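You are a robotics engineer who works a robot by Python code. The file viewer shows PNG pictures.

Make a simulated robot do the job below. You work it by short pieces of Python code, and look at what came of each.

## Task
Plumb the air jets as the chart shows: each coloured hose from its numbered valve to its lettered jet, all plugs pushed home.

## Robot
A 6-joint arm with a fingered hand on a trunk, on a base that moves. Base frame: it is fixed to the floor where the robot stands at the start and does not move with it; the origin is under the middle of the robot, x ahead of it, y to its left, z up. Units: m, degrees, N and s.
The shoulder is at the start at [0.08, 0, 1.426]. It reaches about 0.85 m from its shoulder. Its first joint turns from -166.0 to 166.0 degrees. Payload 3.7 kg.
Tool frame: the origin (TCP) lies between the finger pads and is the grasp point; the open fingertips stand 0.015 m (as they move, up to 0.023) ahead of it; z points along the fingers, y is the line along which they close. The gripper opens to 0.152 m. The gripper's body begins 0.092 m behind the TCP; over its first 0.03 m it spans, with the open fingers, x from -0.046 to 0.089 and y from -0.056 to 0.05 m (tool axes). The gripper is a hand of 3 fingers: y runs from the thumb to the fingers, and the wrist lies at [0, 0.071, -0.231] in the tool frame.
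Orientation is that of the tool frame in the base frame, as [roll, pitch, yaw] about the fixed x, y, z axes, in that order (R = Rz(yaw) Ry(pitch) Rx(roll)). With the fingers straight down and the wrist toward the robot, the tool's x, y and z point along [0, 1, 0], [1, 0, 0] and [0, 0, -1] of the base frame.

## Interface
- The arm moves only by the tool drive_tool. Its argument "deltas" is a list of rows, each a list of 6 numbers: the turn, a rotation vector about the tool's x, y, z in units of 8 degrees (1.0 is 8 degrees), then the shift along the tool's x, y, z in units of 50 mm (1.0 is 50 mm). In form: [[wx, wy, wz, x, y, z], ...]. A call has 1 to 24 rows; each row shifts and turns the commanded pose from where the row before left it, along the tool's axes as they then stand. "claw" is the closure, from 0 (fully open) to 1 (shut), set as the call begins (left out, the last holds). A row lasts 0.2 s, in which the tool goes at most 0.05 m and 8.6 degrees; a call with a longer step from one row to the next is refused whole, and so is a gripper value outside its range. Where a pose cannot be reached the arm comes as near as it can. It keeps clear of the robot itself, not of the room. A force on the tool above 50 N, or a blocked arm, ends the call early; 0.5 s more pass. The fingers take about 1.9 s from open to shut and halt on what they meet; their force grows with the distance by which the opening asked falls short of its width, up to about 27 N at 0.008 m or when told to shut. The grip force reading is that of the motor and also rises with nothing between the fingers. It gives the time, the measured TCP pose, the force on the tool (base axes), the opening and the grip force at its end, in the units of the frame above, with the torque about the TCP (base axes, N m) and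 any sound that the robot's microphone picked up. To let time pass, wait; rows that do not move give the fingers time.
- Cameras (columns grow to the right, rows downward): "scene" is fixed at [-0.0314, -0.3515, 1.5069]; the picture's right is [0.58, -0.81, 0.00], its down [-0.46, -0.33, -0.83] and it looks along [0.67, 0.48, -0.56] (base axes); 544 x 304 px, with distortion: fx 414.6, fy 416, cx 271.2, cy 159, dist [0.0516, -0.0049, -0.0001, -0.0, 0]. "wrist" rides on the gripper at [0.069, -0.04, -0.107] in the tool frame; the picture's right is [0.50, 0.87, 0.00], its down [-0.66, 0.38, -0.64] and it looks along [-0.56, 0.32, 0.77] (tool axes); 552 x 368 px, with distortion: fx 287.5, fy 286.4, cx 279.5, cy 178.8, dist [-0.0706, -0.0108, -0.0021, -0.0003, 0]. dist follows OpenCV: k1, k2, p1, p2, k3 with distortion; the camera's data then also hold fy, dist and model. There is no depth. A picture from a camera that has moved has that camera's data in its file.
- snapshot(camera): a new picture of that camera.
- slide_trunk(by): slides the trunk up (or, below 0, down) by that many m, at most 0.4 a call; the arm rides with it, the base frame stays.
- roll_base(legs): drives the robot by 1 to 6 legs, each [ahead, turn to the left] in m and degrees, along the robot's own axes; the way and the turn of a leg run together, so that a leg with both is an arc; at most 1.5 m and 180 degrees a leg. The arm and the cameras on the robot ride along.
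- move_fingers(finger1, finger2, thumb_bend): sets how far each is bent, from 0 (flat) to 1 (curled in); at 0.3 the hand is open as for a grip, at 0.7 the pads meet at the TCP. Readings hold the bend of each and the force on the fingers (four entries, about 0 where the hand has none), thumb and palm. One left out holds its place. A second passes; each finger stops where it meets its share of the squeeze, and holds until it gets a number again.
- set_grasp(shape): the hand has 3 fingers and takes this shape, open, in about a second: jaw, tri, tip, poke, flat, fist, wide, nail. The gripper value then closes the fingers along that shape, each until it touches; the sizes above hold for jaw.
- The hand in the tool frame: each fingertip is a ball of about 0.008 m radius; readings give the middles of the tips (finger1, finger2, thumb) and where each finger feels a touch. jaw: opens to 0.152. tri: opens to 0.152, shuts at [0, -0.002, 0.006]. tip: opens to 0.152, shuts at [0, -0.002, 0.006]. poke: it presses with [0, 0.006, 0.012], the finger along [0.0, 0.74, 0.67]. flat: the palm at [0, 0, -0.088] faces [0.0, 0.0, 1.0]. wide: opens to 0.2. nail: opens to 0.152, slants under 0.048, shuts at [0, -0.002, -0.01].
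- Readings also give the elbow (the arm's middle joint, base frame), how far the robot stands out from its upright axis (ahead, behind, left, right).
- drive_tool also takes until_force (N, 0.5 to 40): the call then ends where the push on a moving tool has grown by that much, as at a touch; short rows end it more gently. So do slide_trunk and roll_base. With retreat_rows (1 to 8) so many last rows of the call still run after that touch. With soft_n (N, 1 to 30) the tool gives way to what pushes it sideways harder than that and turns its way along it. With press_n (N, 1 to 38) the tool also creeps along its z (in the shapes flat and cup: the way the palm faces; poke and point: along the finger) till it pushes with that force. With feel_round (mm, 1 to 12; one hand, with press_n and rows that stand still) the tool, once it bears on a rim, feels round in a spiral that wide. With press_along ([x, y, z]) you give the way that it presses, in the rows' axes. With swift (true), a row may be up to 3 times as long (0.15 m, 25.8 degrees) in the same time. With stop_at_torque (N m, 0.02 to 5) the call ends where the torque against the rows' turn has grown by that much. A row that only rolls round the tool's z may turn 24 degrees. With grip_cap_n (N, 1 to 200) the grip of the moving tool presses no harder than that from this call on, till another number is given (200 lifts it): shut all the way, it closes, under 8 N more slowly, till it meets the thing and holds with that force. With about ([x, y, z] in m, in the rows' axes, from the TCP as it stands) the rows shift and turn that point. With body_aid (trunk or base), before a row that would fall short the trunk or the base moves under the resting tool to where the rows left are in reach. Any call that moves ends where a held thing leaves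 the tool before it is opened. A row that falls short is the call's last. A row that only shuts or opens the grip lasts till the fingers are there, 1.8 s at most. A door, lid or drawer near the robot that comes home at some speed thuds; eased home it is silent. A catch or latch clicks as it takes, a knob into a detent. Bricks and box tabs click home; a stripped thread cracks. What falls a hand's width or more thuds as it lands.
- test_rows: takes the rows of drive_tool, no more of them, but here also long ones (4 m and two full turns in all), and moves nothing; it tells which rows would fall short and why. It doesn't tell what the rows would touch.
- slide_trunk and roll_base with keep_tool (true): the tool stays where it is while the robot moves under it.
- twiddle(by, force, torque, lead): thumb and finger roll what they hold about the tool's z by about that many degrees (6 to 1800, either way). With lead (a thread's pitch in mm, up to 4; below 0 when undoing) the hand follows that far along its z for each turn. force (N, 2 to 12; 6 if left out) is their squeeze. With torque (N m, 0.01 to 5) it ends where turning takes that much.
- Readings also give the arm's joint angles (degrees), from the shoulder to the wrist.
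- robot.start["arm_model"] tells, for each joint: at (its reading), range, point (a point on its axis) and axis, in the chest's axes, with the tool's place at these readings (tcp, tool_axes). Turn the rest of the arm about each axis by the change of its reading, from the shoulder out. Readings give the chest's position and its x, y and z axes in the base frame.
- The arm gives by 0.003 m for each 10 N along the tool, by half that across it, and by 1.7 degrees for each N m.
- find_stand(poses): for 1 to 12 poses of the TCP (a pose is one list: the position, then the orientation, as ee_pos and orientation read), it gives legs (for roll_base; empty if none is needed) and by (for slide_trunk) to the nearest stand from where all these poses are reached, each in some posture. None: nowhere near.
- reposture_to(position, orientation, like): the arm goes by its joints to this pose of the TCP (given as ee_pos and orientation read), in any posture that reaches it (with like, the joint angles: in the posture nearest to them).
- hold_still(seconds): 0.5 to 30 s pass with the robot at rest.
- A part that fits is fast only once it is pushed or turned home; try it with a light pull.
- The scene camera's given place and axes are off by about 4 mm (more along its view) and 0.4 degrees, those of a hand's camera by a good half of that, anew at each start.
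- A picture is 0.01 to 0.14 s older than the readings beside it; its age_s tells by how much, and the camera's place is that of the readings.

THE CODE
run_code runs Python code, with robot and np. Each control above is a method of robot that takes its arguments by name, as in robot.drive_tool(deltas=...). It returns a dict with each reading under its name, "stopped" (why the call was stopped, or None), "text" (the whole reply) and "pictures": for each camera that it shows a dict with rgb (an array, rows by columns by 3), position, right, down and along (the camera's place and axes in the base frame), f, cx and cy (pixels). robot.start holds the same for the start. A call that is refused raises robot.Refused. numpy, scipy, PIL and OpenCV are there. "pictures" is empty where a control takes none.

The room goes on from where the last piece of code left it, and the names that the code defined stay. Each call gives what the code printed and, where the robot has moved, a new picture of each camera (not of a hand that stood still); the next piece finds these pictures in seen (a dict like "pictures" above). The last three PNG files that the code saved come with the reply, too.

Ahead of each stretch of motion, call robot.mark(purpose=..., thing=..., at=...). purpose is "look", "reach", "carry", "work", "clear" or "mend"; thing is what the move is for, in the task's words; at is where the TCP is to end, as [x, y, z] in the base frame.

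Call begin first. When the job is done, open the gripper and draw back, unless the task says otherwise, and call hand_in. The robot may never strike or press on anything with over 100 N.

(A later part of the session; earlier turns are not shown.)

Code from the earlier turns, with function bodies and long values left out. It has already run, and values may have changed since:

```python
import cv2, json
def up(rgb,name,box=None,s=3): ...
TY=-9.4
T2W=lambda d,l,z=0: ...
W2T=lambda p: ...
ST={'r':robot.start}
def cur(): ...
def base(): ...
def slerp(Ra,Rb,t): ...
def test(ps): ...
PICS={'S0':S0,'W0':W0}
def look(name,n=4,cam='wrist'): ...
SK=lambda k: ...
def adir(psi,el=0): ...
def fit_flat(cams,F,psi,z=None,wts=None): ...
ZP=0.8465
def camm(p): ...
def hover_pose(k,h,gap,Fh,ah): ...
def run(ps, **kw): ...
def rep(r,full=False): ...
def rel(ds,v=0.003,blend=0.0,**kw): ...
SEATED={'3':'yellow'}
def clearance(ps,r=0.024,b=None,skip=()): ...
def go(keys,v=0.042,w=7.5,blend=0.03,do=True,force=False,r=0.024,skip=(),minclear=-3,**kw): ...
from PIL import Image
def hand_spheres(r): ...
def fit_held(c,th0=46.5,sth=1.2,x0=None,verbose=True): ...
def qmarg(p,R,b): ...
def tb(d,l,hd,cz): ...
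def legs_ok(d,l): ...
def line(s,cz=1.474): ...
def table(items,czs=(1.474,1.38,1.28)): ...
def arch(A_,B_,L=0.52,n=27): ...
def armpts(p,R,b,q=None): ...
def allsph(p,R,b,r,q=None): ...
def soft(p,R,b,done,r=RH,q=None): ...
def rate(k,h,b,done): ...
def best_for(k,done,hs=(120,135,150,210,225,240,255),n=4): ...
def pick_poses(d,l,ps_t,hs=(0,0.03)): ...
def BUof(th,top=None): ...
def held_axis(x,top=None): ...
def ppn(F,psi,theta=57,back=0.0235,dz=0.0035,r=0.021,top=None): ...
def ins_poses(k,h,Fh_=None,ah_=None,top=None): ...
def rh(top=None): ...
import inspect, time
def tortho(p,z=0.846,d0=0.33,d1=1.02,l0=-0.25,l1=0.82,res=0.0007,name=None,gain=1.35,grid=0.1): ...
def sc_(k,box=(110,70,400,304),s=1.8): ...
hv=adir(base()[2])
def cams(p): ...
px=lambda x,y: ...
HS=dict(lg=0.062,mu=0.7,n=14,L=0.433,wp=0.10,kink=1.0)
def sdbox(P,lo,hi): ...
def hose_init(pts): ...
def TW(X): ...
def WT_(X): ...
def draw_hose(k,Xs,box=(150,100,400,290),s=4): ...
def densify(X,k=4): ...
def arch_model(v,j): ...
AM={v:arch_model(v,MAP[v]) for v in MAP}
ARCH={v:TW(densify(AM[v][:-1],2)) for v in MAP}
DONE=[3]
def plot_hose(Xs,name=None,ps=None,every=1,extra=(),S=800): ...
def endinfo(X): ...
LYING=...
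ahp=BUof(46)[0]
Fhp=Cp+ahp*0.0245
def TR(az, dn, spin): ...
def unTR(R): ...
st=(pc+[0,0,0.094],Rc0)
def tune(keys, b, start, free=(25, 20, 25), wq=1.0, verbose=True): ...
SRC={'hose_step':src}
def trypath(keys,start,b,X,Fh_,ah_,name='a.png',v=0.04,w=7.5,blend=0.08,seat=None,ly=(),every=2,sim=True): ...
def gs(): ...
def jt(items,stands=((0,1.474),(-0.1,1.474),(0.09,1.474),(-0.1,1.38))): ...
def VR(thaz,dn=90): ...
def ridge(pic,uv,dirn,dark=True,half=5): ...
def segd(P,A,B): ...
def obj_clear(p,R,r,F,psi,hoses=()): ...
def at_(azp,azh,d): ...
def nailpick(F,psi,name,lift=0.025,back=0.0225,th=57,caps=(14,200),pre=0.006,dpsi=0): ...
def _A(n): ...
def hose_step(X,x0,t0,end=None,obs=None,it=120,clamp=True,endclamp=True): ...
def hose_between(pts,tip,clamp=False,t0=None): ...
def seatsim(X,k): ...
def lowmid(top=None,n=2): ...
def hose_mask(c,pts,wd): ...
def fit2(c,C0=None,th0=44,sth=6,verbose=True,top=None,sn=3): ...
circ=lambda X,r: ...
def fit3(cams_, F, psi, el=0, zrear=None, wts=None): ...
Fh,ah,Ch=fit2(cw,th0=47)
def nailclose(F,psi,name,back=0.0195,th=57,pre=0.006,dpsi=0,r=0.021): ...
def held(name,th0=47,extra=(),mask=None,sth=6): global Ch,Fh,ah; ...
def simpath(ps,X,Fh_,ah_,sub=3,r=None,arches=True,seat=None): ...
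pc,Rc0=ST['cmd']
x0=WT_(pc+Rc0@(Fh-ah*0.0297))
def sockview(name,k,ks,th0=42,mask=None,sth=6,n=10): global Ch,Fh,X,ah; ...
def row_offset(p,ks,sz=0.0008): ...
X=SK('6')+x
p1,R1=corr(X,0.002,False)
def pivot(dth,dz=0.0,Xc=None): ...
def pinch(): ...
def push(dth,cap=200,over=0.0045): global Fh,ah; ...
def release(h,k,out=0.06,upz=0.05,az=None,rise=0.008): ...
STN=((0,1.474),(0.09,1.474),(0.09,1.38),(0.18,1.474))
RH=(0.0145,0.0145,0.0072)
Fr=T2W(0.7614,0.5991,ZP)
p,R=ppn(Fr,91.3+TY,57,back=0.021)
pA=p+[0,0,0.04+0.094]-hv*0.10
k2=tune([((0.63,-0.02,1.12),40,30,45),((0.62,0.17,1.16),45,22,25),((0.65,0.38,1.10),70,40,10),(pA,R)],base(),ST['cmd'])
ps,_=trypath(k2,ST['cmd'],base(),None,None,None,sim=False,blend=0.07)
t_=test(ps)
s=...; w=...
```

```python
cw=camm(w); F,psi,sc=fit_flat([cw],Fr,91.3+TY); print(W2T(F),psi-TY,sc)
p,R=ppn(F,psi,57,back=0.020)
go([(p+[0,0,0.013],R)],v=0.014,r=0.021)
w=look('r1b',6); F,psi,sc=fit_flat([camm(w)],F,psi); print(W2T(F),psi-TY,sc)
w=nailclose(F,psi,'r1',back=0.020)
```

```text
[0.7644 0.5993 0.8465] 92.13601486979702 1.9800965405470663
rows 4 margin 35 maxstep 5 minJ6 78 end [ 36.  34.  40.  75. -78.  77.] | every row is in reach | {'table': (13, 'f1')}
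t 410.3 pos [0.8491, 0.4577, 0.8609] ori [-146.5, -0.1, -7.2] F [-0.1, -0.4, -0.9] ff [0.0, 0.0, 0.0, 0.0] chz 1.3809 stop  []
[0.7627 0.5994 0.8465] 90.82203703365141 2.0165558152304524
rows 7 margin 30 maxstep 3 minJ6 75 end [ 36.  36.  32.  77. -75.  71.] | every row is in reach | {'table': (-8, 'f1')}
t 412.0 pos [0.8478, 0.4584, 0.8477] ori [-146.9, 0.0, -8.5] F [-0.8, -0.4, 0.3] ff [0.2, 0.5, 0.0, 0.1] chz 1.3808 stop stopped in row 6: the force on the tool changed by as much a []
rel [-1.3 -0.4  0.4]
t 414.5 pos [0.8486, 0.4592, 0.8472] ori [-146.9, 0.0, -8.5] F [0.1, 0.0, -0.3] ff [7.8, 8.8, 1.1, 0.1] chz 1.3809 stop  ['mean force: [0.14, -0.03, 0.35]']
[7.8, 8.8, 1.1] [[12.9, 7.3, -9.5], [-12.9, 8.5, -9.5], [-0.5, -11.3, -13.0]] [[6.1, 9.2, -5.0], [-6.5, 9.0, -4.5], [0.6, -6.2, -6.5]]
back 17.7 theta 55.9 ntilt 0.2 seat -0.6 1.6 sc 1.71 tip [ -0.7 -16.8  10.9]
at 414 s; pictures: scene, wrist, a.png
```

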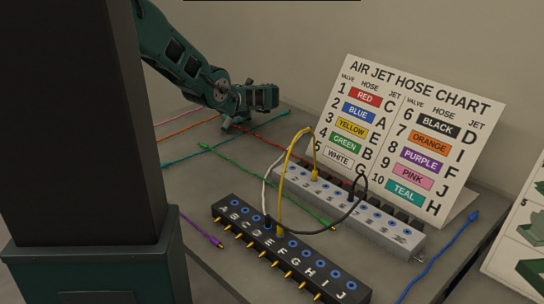

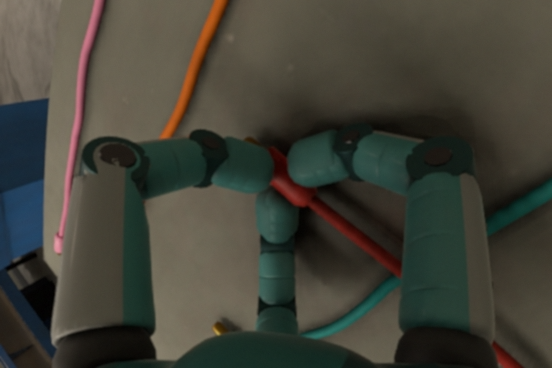

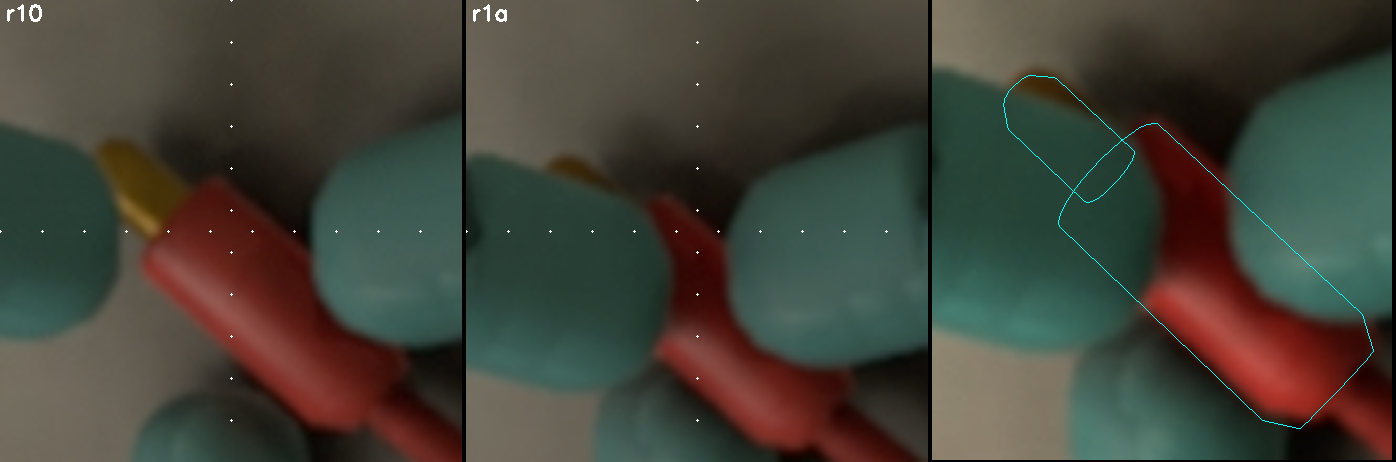

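```python
robot.mark(purpose='carry',thing='red hose, plug for valve 1',at=[float(x) for x in SK('1')+[0,0,0.03]])
rel([(0,0,0.012)],v=0.004,claw=1.0,grip_cap_n=14); gs()
rel([(0,0,0.018)],v=0.004,claw=1.0,grip_cap_n=22); gs()
w=held('r1c',47)
```

```text
t 415.8 pos [0.8487, 0.4586, 0.8577] ori [-146.9, 0.0, -8.5] F [-0.4, -0.4, -0.1] ff [12.8, 13.7, 3.0, 0.0] chz 1.3809 stop  []
[12.8, 13.7, 3.0] [[12.9, 7.3, -9.5], [-12.9, 8.5, -9.5], [-0.5, -9.7, -14.4]] [[5.3, 9.6, -5.2], [-6.3, 9.4, -5.1], [-0.3, -3.4, -6.9]]
t 417.3 pos [0.8469, 0.4594, 0.8757] ori [-146.9, 0.0, -8.5] F [0.6, -0.5, -0.1] ff [19.9, 21.1, 10.1, 0.1] chz 1.3809 stop  []
[19.9, 21.1, 10.1] [[12.9, 7.3, -9.5], [-12.9, 8.5, -9.5], [-0.2, -7.8, -13.6]] [[5.9, 9.0, -4.4], [-5.7, 9.4, -3.9], [-0.1, -3.5, -6.4]]
back 18.6 theta 49.0 ntilt -0.3 seat -1.4 1.2 sc 2.00 tip [ -1.8 -15.   14.7]
at 417 s; pictures: scene, wrist, a.png
```

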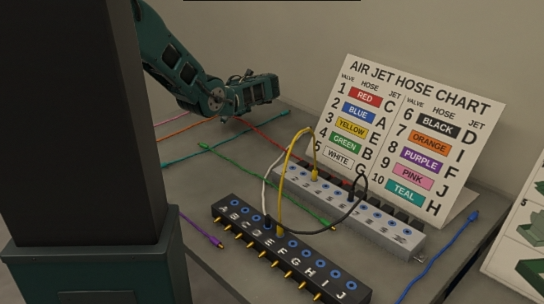

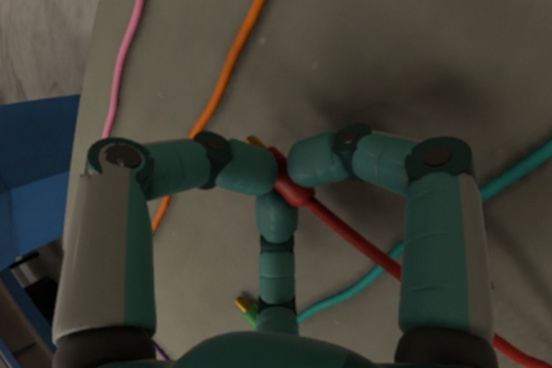

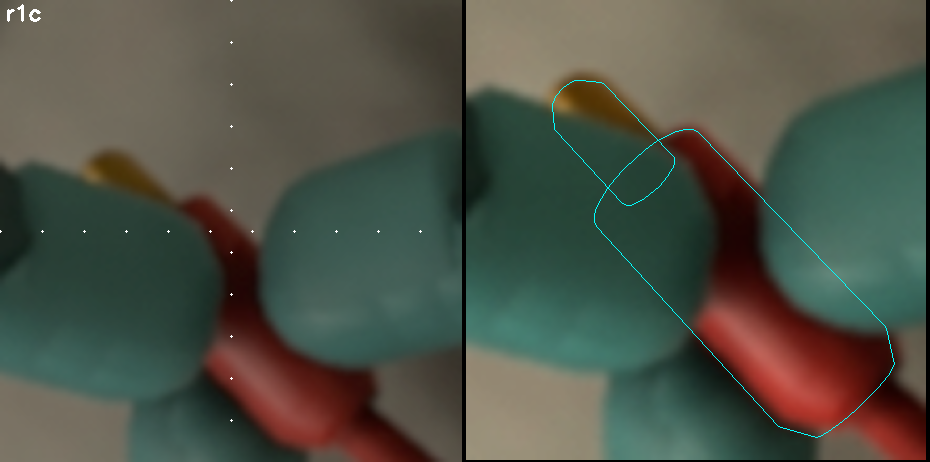

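```python
def simpath(ps,X,Fh_,ah_,sub=3,r=None,arches=True,seat=None):
    cl=HS.get('stiff',True)
    out=[]; AO=np.vstack([densify(AM[v],3) for v in DONE]+[np.array([WT_(SK(k))+[0,0,z_] for z_ in (0.005,0.015,0.025)]) for k in SEATED if k!=seat]); N_,C0_,Rr0=hand_spheres(r or RH); Jt=Fh_-ah_*0.0297
    fi=np.array([n in('f1','f2','th') for n in N_]); C0_=np.vstack([C0_,(C0_[fi][1:]+C0_[fi][:-1])[np.linalg.norm(np.diff(C0_[fi],axis=0),axis=1)<0.03]/2]); Rr0=np.r_[Rr0,np.full(len(C0_)-len(Rr0),0.0095)]
    for i in range(len(ps)-1):
        for u in np.linspace(0,1,sub+1)[1:]:
            p_=ps[i][0]+(ps[i+1][0]-ps[i][0])*u; R_=slerp(ps[i][1],ps[i+1][1],u)
            x0=WT_(p_+R_@Jt); t0=WT_(-R_@ah_); C_=WT_(p_+C0_@R_.T); Rr_=Rr0
            if arches: C_=np.vstack([C_,AO]); Rr_=np.r_[Rr_,np.full(len(AO),0.007)]
            X=X.copy(); X[1]+=x0-X[0]
            if seat is None: X=hose_step(X,x0,t0,obs=(C_,Rr_),it=150,clamp=cl)
            else: s_=WT_(SK(seat)); X=hose_step(X,x0,t0,end=(s_+[0,0,0.0297],s_-[0,0,0.0103]),obs=(C_,Rr_),it=200,clamp=cl,endclamp=HS.get('seatclamp',True))
        out.append(X)
    return out
src=inspect.getsource(hose_step).replace("else 0.002","else (1.0 if (end is None and HS.get('stiff',True)) else 0.002)"); exec(src); SRC['hose_step']=src
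v6=WT_(SK('6'))+[0,0,0.0297]; sD=WT_(SK('D'))
Xk=hose_init([v6,v6+[-0.01,-0.02,0.05],(0.63,-0.03,0.95),(0.54,-0.02,0.91),(0.488,0.06,0.90),(0.486,0.095,0.902),sD+[0,0,0.0297],sD-[0,0,0.0103]])
ob=(np.array([WT_(SK('E'))+[0,0,z_] for z_ in np.arange(0,0.07,0.005)]),np.r_[np.full(6,0.0068),np.full(8,0.004)])
for i in range(8): Xk=hose_step(Xk,v6,np.array([0,0,1.]),end=(sD+[0,0,0.0297],sD-[0,0,0.0103]),obs=ob,it=400,endclamp=False)
AM[6]=Xk; ARCH[6]=TW(densify(Xk[:-1],2)); print(np.round(Xk[::2],3).tolist())
Image.fromarray(draw_hose('s216',[Xk,AM[3]],(240,120,400,260),5)).save('c.png')
b2=base()[:3]+(1.474,)
for h in (170,185,200,215):
    P=ins_poses('1',h,Fh,ah); print(h,[round(qmarg(p_,R_,b2)[0]) for p_,R_ in P],[(round(x[0]*1e3),x[1]) for x in [soft(p_,R_,b2,DONE,RH) for p_,R_ in P]],clearance(P[1:],RH,b2))
pc,Rc0=ST['cmd']; st=(pc+[0,0,0.094],Rc0); x0=WT_(pc+Rc0@(Fh-ah*0.0297))
ahp=BUof(42)[0]; Fhp=Ch+ahp*0.0186; p1,R1=hover_pose('1',195,0.022,Fhp,ahp); print(unTR(R1))
k2=tune([((0.76,0.53,1.18),75,25,0),((0.745,0.58,1.35),60,-10,10),((0.735,0.635,1.35),50,-10,25),((0.725,0.51,1.29),35,0,70),((0.71,0.37,1.13),20,22,130),((0.70,0.28,1.0),15,38,165),(p1,R1)],b2,st)
for stiff,nm_ in ((True,'a.png'),(False,'b.png')):
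    HS['stiff']=stiff
    Xr=hose_init([x0,(0.768,0.45,0.846),(0.775,0.095,0.846)]); Xr=simpath([(pc,Rc0),st],Xr,Fh,ah,sub=8)[-1]
    ps2,Xs2=trypath(k2,st,b2,Xr,Fh,ah,nm_,blend=0.04,v=0.035,w=7,ly=('green','teal','white','orange'),every=3); endinfo(seatsim(Xs2[-1],'1'))
```

```text
Traceback (most recent call last):
  File "code238", line 19, in <module>
    for i in range(8): Xk=hose_step(Xk,v6,np.array([0,0,1.]),end=(sD+[0,0,0.0297],sD-[0,0,0.0103]),obs=ob,it=400,endclamp=False)
                          ~~~~~~~~~^^^^^^^^^^^^^^^^^^^^^^^^^^^^^^^^^^^^^^^^^^^^^^^^^^^^^^^^^^^^^^^^^^^^^^^^^^^^^^^^^^^^^^^^^^^^^
ValueError: operands could not be broadcast together with shapes (46,15) (1,14)
at 417 s; pictures: none, as the robot has not moved
```

```python
zz=np.arange(0,0.069,0.005); ob=(np.array([WT_(SK('E'))+[0,0,z_] for z_ in zz]),np.where(zz<0.027,0.0068,0.004))
for i in range(8): Xk=hose_step(Xk,v6,np.array([0,0,1.]),end=(sD+[0,0,0.0297],sD-[0,0,0.0103]),obs=ob,it=400,endclamp=False)
AM[6]=Xk; ARCH[6]=TW(densify(Xk[:-1],2)); print(np.round(Xk[::2],3).tolist())
Image.fromarray(draw_hose('s216',[Xk,AM[3]],(240,120,400,260),5)).save('c.png')
b2=base()[:3]+(1.474,)
for h in (170,185,200,215):
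    P=ins_poses('1',h,Fh,ah); print(h,[round(qmarg(p_,R_,b2)[0]) for p_,R_ in P],[(round(x[0]*1e3),x[1]) for x in [soft(p_,R_,b2,DONE,RH) for p_,R_ in P]],clearance(P[1:],RH,b2))
pc,Rc0=ST['cmd']; st=(pc+[0,0,0.094],Rc0); x0=WT_(pc+Rc0@(Fh-ah*0.0297))
ahp=BUof(42)[0]; Fhp=Ch+ahp*0.0186; p1,R1=hover_pose('1',195,0.022,Fhp,ahp); print(unTR(R1))
k2=tune([((0.76,0.53,1.18),75,25,0),((0.745,0.58,1.35),60,-10,10),((0.735,0.635,1.35),50,-10,25),((0.725,0.51,1.29),35,0,70),((0.71,0.37,1.13),20,22,130),((0.70,0.28,1.0),15,38,165),(p1,R1)],b2,st)
for stiff,nm_ in ((True,'a.png'),(False,'b.png')):
    HS['stiff']=stiff
    Xr=hose_init([x0,(0.768,0.45,0.846),(0.775,0.095,0.846)]); Xr=simpath([(pc,Rc0),st],Xr,Fh,ah,sub=8)[-1]
    ps2,Xs2=trypath(k2,st,b2,Xr,Fh,ah,nm_,blend=0.04,v=0.035,w=7,ly=('green','teal','white','orange'),every=3); endinfo(seatsim(Xs2[-1],'1'))
```

```text
[[0.697, 0.056, 0.905], [0.679, 0.028, 0.955], [0.637, -0.018, 0.959], [0.588, -0.044, 0.931], [0.537, -0.034, 0.897], [0.5, 0.011, 0.878], [0.487, 0.072, 0.884], [0.496, 0.13, 0.906]]
170 [15, 15, 9] [(-20, 'f2'), (-21, 'f2'), (-13, 'f2')] {'table': (37, 'th'), 'valves': (1, 'th'), 'plugs': (25, 'f2')}
185 [16, 16, 10] [(-12, 'f2'), (-11, 'f2'), (-11, 'f2')] {'table': (37, 'th'), 'valves': (1, 'th'), 'plugs': (24, 'f2')}
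200 [18, 18, 12] [(-11, 'f2'), (-10, 'f2'), (-15, 'f2')] {'table': (37, 'th'), 'valves': (1, 'th'), 'plugs': (29, 'f2')}
215 [19, 19, 15] [(2, 'flange'), (4, 'wrist'), (-12, 'palm')] {'table': (37, 'th'), 'valves': (1, 'th'), 'plugs': (36, 'f2')}
[  15.   48. -180.]
(0.76, 0.53, 1.18) [75. 25.  0.] 31
(0.745, 0.58, 1.35) [ 60. -10.  10.] 26
(0.735, 0.635, 1.35) [48. -9. 26.] 16
(0.725, 0.51, 1.29) [18. -1. 76.] 16
(0.71, 0.37, 1.13) [ 45.  18. 134.] 14
(0.7, 0.28, 1.0) [ 19.  40. 166.] 16
rows 44 margin -6 maxstep 322 minJ6 12 end [ 67.   0.  98.   1. -97. -36.]
marg [36, 35, 34, 33, 34, 33, 31, 30, 28, 27, 26, 25, 25, 24, 11, -6, 22, 20, 18, 17, 16, 15, 15, 15, 14, 10, 7, 5, 3, 3, 4, 7, 11, 13, 13, 13, 13, 13, 13, 14, 15, 16, 16, 17, 18]
soft [-100, -100, -100, -100, -100, -100, -100, -100, -100, -100, -100, -100, -100, -100, -100, -100, -100, -100, -100, -100, -100, -100, -100, -100, -100, -100, -100, -100, -100, -100, -100, -100, -100, -100, -100, -100, -100, -91, -83, -75, -68, -57, -41, -19, -12]
{'valves': (26, 'th')}
loose plug F [0.544 0.618 0.845] az 121 el -1
loose plug F [0.601 0.654 0.845] az 103 el 2
rows 44 margin -6 maxstep 322 minJ6 12 end [ 67.   0.  98.   1. -97. -36.]
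marg [36, 35, 34, 33, 34, 33, 31, 30, 28, 27, 26, 25, 25, 24, 11, -6, 22, 20, 18, 17, 16, 15, 15, 15, 14, 10, 7, 5, 3, 3, 4, 7, 11, 13, 13, 13, 13, 13, 13, 14, 15, 16, 16, 17, 18]
soft [-100, -100, -100, -100, -100, -100, -100, -100, -100, -100, -100, -100, -100, -100, -100, -100, -100, -100, -100, -100, -100, -100, -100, -100, -100, -100, -100, -100, -100, -100, -100, -100, -100, -100, -100, -100, -100, -91, -83, -75, -68, -57, -41, -19, -12]
{'valves': (26, 'th')}
loose plug F [0.649 0.63  0.846] az 64 el 2
loose plug F [0.627 0.644 0.846] az 61 el 5
at 417 s; pictures: c.png, a.png, b.png
```

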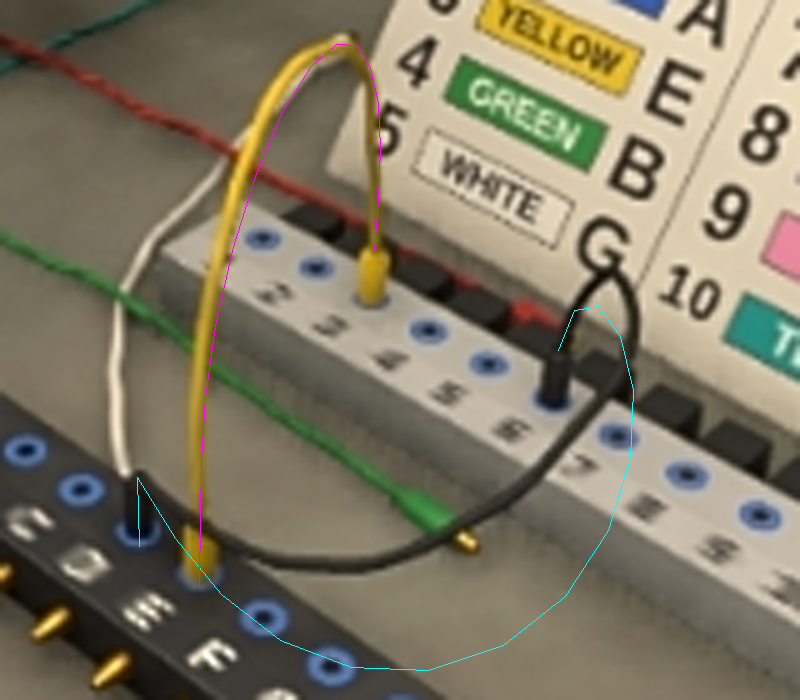

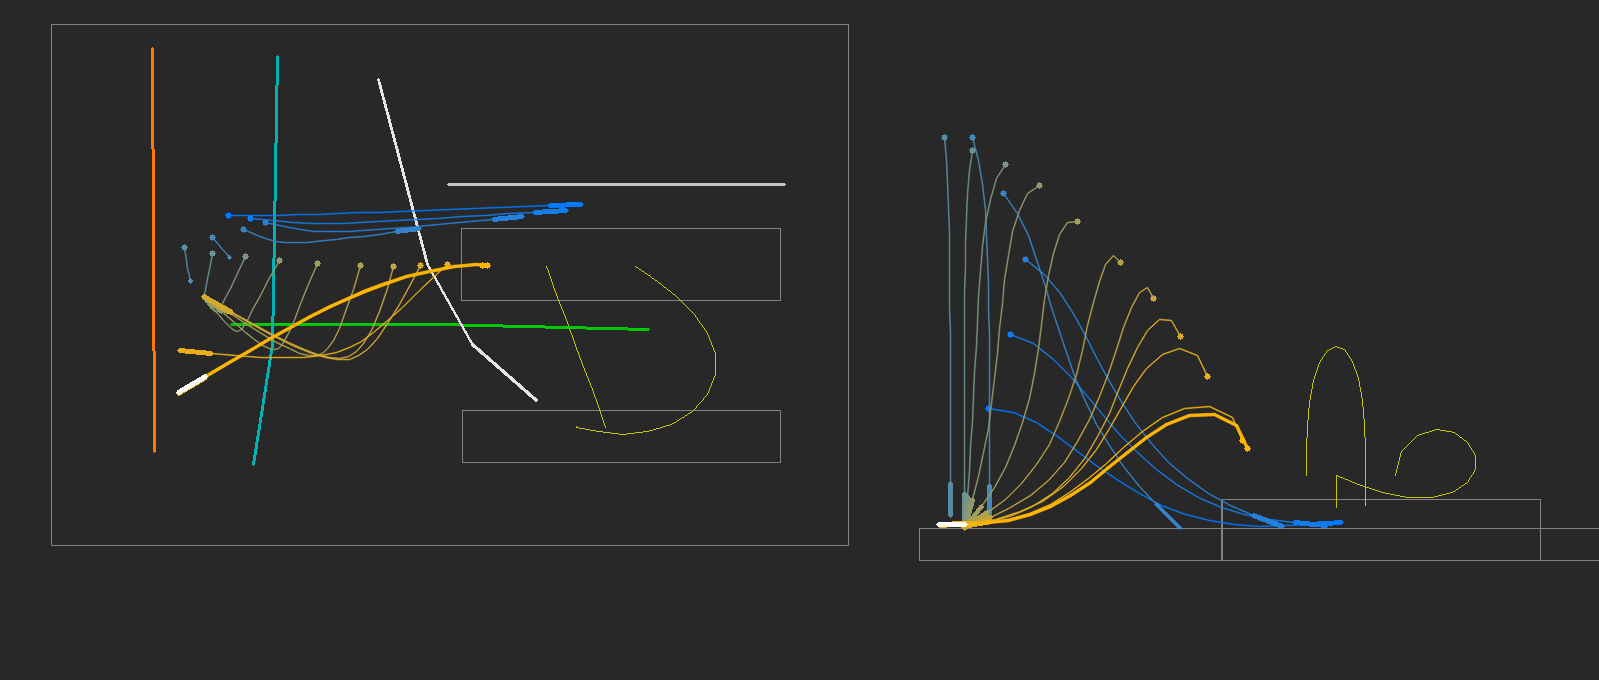

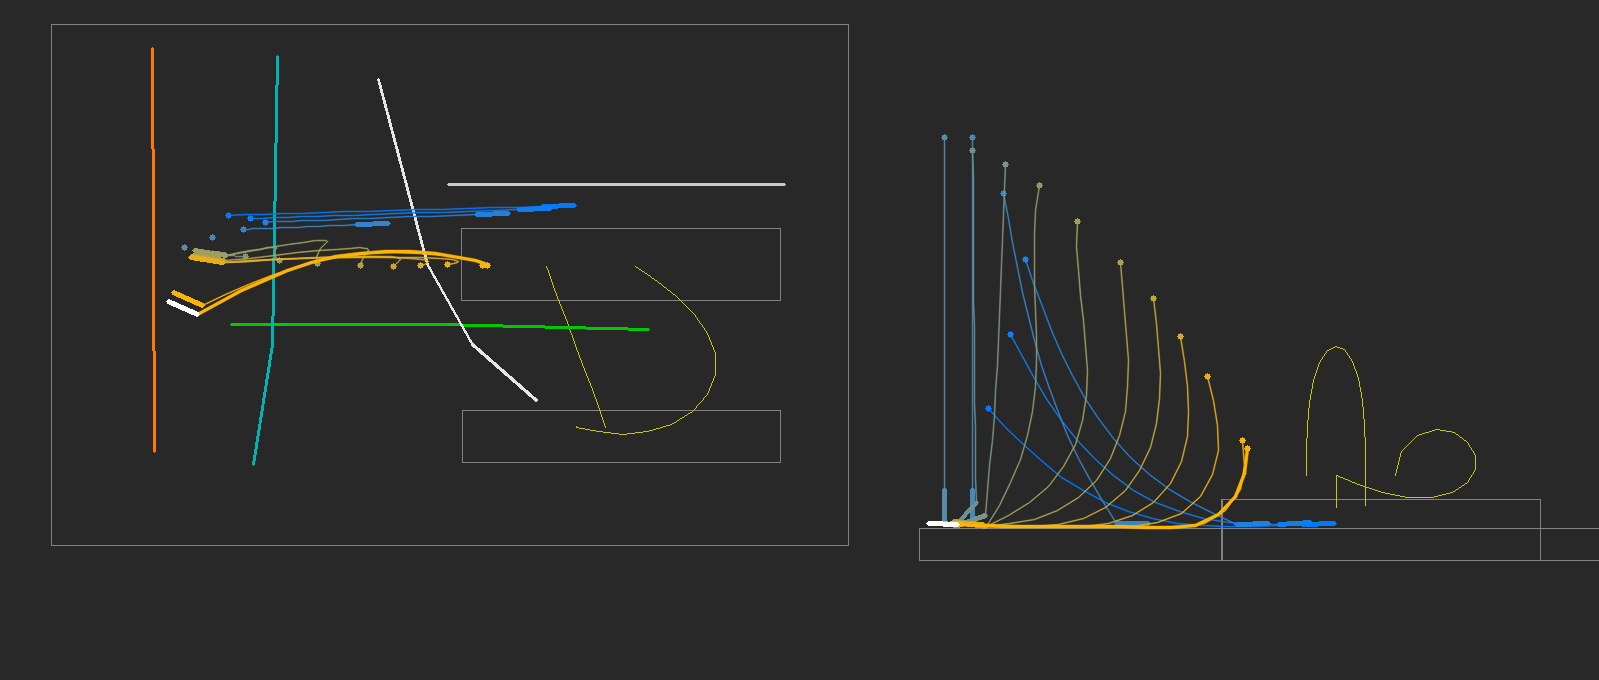

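```python
AM[6]=hose_init([v6,v6+[-0.005,-0.012,0.05],(0.66,0.0,0.985),(0.60,-0.025,0.965),(0.53,-0.01,0.925),(0.49,0.05,0.90),(0.486,0.095,0.902),sD+[0,0,0.0297],sD-[0,0,0.0103]]); ARCH[6]=TW(densify(AM[6][:-1],2))
p1,R1=hover_pose('1',208,0.022,Fhp,ahp); print(unTR(R1))
k2=tune([((0.77,0.53,1.17),75,25,-10),((0.78,0.57,1.33),55,0,-50),((0.78,0.625,1.31),45,0,-100),((0.77,0.52,1.22),40,10,-150),((0.74,0.38,1.09),35,25,-185),((0.71,0.28,0.99),30,40,-190),(p1,R1)],b2,st)
for stiff,nm_ in ((True,'a.png'),(False,'b.png')):
    HS['stiff']=stiff
    Xr=hose_init([x0,(0.768,0.45,0.846),(0.775,0.095,0.846)]); Xr=simpath([(pc,Rc0),st],Xr,Fh,ah,sub=8)[-1]
    ps2,Xs2=trypath(k2,st,b2,Xr,Fh,ah,nm_,blend=0.04,v=0.035,w=7,ly=('green','teal','white','orange'),every=3); endinfo(seatsim(Xs2[-1],'1'))
```

```text
[  28.   48. -180.]
(0.77, 0.53, 1.17) [ 75.  25. -10.] 33
(0.78, 0.57, 1.33) [ 55.   0. -50.] 35
(0.78, 0.625, 1.31) [  45.    0. -100.] 33
(0.77, 0.52, 1.22) [  38.    6. -150.] 16
(0.74, 0.38, 1.09) [  35.   23. -187.] 16
(0.71, 0.28, 0.99) [  30.   40. -190.] 16
rows 41 margin 10 maxstep 9 minJ6 72 end [ 70.   3.  95.   2. -97. -52.]
marg [36, 35, 33, 31, 31, 31, 32, 32, 32, 32, 32, 32, 33, 34, 35, 35, 36, 36, 36, 34, 33, 32, 28, 25, 21, 19, 17, 16, 16, 13, 11, 10, 11, 13, 15, 15, 14, 15, 16, 16, 17, 18]
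soft [-100, -100, -100, -100, -100, -100, -100, -100, -100, -100, -100, -100, -100, -100, -100, -100, -100, -100, -100, -100, -100, -100, -100, -100, -100, -100, -100, -100, -100, -100, -100, -100, -100, -100, -100, -100, -85, -62, -42, -27, -17, -11]
{'valves': (26, 'th')}
loose plug F [0.737 0.368 0.845] az 58 el -13
loose plug F [0.738 0.368 0.845] az 60 el -14
rows 41 margin 10 maxstep 9 minJ6 72 end [ 70.   3.  95.   2. -97. -52.]
marg [36, 35, 33, 31, 31, 31, 32, 32, 32, 32, 32, 32, 33, 34, 35, 35, 36, 36, 36, 34, 33, 32, 28, 25, 21, 19, 17, 16, 16, 13, 11, 10, 11, 13, 15, 15, 14, 15, 16, 16, 17, 18]
soft [-100, -100, -100, -100, -100, -100, -100, -100, -100, -100, -100, -100, -100, -100, -100, -100, -100, -100, -100, -100, -100, -100, -100, -100, -100, -100, -100, -100, -100, -100, -100, -100, -100, -100, -100, -100, -85, -62, -42, -27, -17, -11]
{'valves': (26, 'th')}
loose plug F [0.782 0.572 0.846] az -115 el 2
loose plug F [0.787 0.59  0.846] az -122 el 5
at 417 s; pictures: a.png, b.png
```

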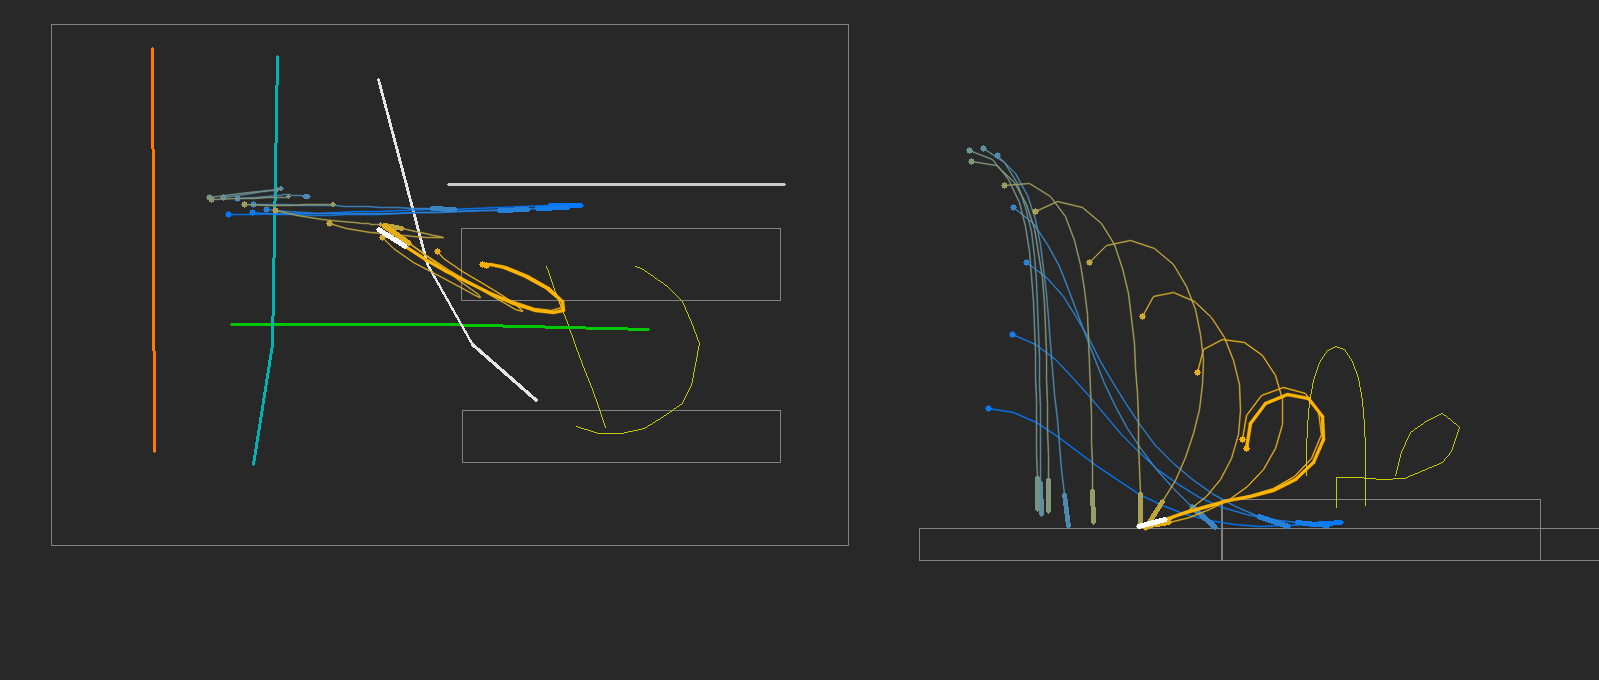

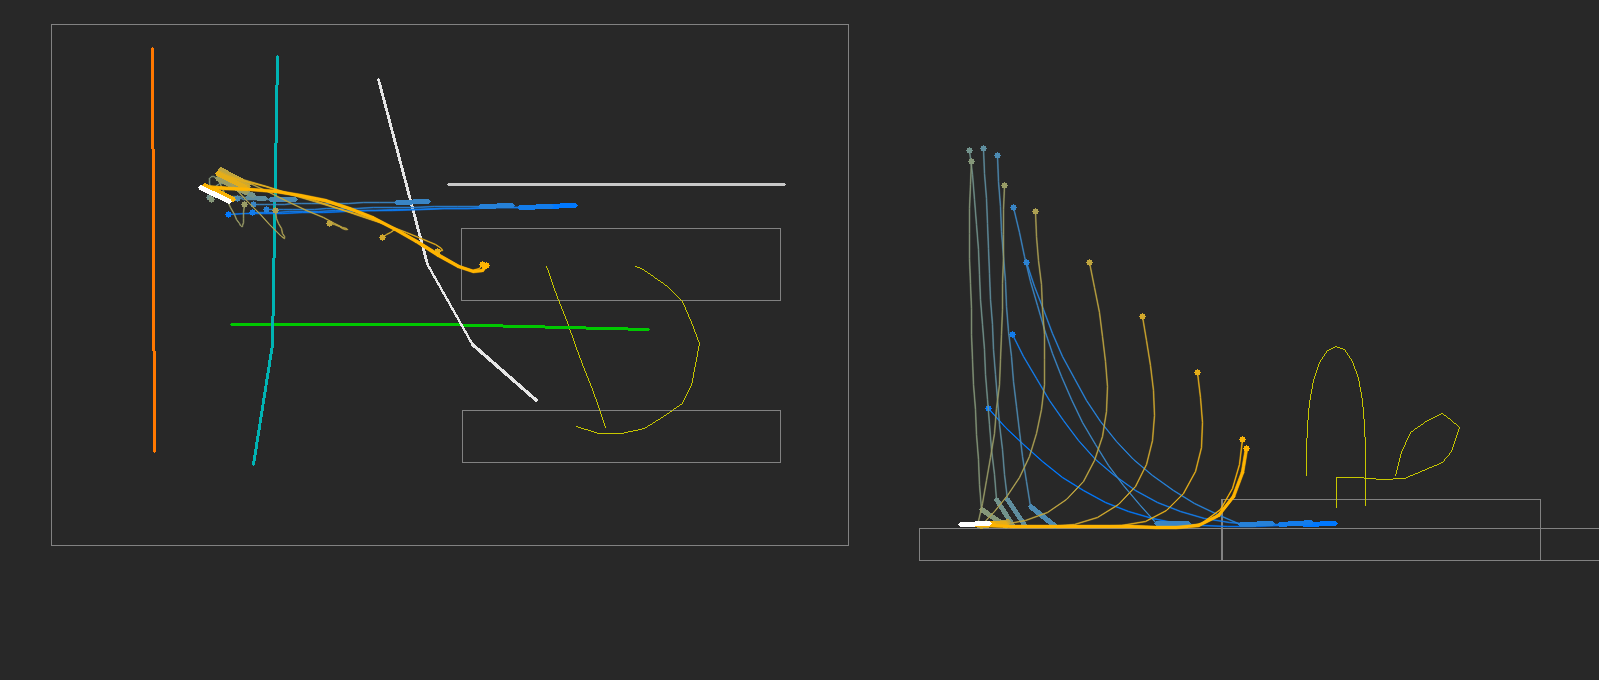

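```python
import inspect
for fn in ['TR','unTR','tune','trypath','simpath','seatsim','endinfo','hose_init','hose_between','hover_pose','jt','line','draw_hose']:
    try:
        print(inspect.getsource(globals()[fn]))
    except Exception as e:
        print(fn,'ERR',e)
```

```text
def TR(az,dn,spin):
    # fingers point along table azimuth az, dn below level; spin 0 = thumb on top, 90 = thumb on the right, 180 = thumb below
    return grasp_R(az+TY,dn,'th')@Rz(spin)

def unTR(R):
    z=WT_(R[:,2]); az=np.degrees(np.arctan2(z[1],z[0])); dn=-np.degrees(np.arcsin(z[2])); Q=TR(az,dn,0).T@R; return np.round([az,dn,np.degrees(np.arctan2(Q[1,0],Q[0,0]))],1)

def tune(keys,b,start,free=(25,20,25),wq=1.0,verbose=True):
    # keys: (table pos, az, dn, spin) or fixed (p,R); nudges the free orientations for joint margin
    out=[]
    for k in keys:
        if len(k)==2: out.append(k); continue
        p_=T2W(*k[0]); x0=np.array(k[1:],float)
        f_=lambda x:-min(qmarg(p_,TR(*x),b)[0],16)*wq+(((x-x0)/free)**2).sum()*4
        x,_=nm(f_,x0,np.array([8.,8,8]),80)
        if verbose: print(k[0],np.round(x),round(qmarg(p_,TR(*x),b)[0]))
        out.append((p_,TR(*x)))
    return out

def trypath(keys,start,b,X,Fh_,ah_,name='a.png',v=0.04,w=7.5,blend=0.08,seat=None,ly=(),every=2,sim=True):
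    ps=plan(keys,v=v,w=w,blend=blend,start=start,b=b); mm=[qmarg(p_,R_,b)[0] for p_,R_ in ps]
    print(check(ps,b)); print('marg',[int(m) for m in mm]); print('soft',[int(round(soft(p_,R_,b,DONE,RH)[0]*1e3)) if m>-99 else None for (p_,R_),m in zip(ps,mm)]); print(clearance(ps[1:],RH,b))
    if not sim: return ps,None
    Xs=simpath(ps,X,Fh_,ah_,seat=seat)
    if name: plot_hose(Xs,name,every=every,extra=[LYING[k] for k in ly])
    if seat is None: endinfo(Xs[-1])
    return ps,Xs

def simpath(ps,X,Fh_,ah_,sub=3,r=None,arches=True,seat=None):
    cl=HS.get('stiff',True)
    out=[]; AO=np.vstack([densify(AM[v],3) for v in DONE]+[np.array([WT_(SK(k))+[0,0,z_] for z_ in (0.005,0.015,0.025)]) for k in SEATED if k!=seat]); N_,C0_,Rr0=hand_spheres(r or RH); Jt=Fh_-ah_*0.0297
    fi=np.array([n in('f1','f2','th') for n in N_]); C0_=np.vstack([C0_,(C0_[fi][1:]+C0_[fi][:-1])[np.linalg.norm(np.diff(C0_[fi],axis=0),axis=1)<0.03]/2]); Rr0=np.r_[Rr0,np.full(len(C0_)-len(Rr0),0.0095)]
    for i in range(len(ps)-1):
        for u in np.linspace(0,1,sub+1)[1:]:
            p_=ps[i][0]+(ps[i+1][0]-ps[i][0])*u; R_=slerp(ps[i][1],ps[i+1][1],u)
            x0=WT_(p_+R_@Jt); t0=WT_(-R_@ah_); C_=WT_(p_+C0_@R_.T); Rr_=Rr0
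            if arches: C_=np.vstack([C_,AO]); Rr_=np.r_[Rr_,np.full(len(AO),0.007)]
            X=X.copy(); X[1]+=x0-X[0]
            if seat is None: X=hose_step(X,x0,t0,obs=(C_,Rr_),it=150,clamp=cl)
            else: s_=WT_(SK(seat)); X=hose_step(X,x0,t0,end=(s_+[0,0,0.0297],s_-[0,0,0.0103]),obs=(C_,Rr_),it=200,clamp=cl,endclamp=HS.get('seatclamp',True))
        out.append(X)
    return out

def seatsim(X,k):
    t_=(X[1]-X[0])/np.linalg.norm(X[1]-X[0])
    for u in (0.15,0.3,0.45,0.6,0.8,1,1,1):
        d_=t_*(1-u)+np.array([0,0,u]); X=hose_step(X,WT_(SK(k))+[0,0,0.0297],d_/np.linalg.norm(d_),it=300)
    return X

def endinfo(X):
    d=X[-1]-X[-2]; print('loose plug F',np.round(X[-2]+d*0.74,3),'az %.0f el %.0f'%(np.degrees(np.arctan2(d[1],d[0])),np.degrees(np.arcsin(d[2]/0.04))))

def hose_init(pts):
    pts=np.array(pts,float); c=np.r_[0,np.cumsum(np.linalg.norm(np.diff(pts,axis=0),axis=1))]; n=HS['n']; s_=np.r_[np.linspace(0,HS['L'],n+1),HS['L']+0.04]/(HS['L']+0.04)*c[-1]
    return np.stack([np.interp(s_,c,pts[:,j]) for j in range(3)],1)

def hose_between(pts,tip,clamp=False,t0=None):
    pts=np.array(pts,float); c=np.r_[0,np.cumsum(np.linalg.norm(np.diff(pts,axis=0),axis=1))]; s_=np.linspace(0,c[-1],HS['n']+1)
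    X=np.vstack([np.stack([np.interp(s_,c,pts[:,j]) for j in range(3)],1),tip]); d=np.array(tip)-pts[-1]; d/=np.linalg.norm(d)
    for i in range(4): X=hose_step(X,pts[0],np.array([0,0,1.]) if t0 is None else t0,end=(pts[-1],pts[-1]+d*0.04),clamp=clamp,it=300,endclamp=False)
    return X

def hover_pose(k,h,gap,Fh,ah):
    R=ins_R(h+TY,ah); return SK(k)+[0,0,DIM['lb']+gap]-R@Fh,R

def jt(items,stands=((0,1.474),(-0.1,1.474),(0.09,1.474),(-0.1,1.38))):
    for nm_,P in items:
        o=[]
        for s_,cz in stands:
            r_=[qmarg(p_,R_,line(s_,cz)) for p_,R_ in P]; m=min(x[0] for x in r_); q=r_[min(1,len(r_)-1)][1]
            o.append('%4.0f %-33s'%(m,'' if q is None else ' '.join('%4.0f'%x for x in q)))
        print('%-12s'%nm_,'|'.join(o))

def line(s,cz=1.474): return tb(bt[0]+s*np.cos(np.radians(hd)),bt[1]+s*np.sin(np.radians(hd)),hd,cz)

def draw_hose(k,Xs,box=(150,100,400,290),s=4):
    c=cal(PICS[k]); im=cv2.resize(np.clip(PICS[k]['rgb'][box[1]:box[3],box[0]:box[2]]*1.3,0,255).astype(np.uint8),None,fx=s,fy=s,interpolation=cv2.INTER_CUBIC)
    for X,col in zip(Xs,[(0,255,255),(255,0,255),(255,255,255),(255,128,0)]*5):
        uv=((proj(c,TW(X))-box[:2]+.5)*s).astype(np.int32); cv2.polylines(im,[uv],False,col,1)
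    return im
at 417 s; pictures: none, as the robot has not moved
```

```python
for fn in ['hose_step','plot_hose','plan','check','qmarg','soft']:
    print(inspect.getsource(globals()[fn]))
for k,v in LYING.items(): print(k,np.round(np.array(v)[:,:2],3).tolist())
print(np.round(X,3) if np.ndim(X)==2 else X)
print(unTR(cur()[1]), WT_(cur()[0]), b2, base())
look('s_now',6,'scene'); look('w_now',4)
Image.fromarray(cv2.resize(np.clip(PICS['s_now']['rgb']*1.2,0,255).astype(np.uint8),None,fx=2.5,fy=2.5,interpolation=cv2.INTER_CUBIC)).save('a.png')
tortho(PICS['s_now'],name='b.png')
Image.fromarray(cv2.resize(np.clip(PICS['w_now']['rgb']*1.2,0,255).astype(np.uint8),None,fx=2,fy=2,interpolation=cv2.INTER_CUBIC)).save('c.png')
```

```text
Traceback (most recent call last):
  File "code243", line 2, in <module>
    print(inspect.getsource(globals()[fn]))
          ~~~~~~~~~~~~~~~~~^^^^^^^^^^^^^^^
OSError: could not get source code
at 417 s; pictures: none, as the robot has not moved
```

```python
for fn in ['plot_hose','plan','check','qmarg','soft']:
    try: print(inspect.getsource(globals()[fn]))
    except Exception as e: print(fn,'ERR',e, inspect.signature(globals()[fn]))
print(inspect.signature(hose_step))
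for k,v in LYING.items(): print(k,np.round(np.array(v)[:,:2],3).tolist())
print(np.round(X,3))
print(unTR(cur()[1]), WT_(cur()[0]), b2, base())
look('s_now',6,'scene'); look('w_now',4)
Image.fromarray(cv2.resize(np.clip(PICS['s_now']['rgb']*1.2,0,255).astype(np.uint8),None,fx=2.5,fy=2.5,interpolation=cv2.INTER_CUBIC)).save('a.png')
tortho(PICS['s_now'],name='b.png')
Image.fromarray(cv2.resize(np.clip(PICS['w_now']['rgb']*1.2,0,255).astype(np.uint8),None,fx=2,fy=2,interpolation=cv2.INTER_CUBIC)).save('c.png')
```

```text
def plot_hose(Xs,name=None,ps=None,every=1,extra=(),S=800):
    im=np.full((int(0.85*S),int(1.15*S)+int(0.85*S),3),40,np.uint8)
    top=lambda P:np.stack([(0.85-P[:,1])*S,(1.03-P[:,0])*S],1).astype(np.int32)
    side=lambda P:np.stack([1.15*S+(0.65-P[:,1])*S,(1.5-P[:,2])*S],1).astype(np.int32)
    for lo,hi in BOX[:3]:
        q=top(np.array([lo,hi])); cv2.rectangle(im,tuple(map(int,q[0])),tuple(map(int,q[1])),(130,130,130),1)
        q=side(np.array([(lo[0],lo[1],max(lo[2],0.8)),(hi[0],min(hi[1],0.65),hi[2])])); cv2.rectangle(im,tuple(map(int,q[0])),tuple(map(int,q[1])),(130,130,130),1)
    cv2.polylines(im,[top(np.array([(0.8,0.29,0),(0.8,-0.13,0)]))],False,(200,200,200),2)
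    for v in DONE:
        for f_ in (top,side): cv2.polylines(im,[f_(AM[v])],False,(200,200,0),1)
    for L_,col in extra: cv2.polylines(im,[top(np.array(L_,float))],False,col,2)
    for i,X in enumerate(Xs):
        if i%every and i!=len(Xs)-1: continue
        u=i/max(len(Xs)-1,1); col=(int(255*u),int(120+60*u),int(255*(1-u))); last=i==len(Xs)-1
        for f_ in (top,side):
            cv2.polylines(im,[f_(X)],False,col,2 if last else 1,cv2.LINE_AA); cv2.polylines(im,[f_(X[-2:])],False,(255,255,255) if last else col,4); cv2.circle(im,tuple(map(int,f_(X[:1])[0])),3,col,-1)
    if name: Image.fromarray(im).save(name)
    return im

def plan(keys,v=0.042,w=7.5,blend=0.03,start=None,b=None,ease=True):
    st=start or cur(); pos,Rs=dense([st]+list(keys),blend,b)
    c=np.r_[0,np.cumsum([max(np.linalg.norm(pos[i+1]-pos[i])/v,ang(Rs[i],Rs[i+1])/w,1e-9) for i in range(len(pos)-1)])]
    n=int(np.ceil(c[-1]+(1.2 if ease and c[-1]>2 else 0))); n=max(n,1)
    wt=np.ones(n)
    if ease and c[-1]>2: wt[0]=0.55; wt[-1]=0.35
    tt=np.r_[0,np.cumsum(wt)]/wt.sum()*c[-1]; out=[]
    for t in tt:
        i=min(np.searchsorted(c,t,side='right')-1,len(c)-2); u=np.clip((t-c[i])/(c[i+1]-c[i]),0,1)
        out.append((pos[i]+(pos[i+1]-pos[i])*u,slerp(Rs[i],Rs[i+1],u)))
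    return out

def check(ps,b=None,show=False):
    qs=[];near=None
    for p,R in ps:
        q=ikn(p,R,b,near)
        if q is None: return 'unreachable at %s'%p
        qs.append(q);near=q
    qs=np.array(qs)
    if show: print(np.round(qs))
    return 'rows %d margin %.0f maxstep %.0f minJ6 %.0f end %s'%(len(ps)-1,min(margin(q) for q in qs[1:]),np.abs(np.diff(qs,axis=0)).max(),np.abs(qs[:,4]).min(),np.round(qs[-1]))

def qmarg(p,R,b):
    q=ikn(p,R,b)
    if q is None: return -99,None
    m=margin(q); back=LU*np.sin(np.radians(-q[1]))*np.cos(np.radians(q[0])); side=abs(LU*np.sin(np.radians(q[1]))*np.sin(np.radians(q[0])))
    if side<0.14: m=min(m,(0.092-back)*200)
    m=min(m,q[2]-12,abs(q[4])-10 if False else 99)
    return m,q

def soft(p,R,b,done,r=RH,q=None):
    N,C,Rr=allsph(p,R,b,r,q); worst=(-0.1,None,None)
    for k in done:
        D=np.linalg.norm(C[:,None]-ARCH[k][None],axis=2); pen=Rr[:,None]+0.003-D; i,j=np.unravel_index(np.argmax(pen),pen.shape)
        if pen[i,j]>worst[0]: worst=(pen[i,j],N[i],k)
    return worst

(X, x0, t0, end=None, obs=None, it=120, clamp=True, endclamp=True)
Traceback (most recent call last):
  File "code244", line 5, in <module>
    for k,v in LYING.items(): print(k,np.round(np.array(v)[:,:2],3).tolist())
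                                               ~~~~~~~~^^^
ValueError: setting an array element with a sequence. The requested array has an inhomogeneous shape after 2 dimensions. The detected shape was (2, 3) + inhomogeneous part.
at 417 s; pictures: none, as the robot has not moved
```

```python
for k,v in LYING.items(): print(k,np.round(np.array(v[0])[:,:2],3).tolist())
print(np.round(X,3))
print(unTR(cur()[1]), WT_(cur()[0]), b2, base())
look('s_now',6,'scene'); look('w_now',4)
Image.fromarray(cv2.resize(np.clip(PICS['s_now']['rgb']*1.2,0,255).astype(np.uint8),None,fx=2.5,fy=2.5,interpolation=cv2.INTER_CUBIC)).save('a.png')
tortho(PICS['s_now'],name='b.png')
Image.fromarray(cv2.resize(np.clip(PICS['w_now']['rgb']*1.2,0,255).astype(np.uint8),None,fx=2,fy=2,interpolation=cv2.INTER_CUBIC)).save('c.png')
```

```text
green [[0.625, 0.56], [0.625, 0.3], [0.618, 0.04]]
teal [[0.96, 0.503], [0.6, 0.51], [0.45, 0.533]]
red [[0.762, 0.61], [0.775, 0.1]]
white [[0.93, 0.377], [0.7, 0.315], [0.6, 0.26], [0.53, 0.18]]
purple [[0.404, 0.68], [0.4, 0.17]]
orange [[0.97, 0.659], [0.465, 0.657]]
pink [[0.97, 0.748], [0.468, 0.732]]
blue [[0.4, -0.162], [0.9, -0.162]]
[ 0.697 -0.056  0.875]
[90.9 56.9  0. ] [0.7605 0.5916 0.8757] (0.2988, 0.2205, np.float64(36.484860402077025), 1.474) (0.2988, 0.2205, np.float64(36.484860402077025), 1.3809)
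at 418 s; pictures: a.png, b.png, c.png
```

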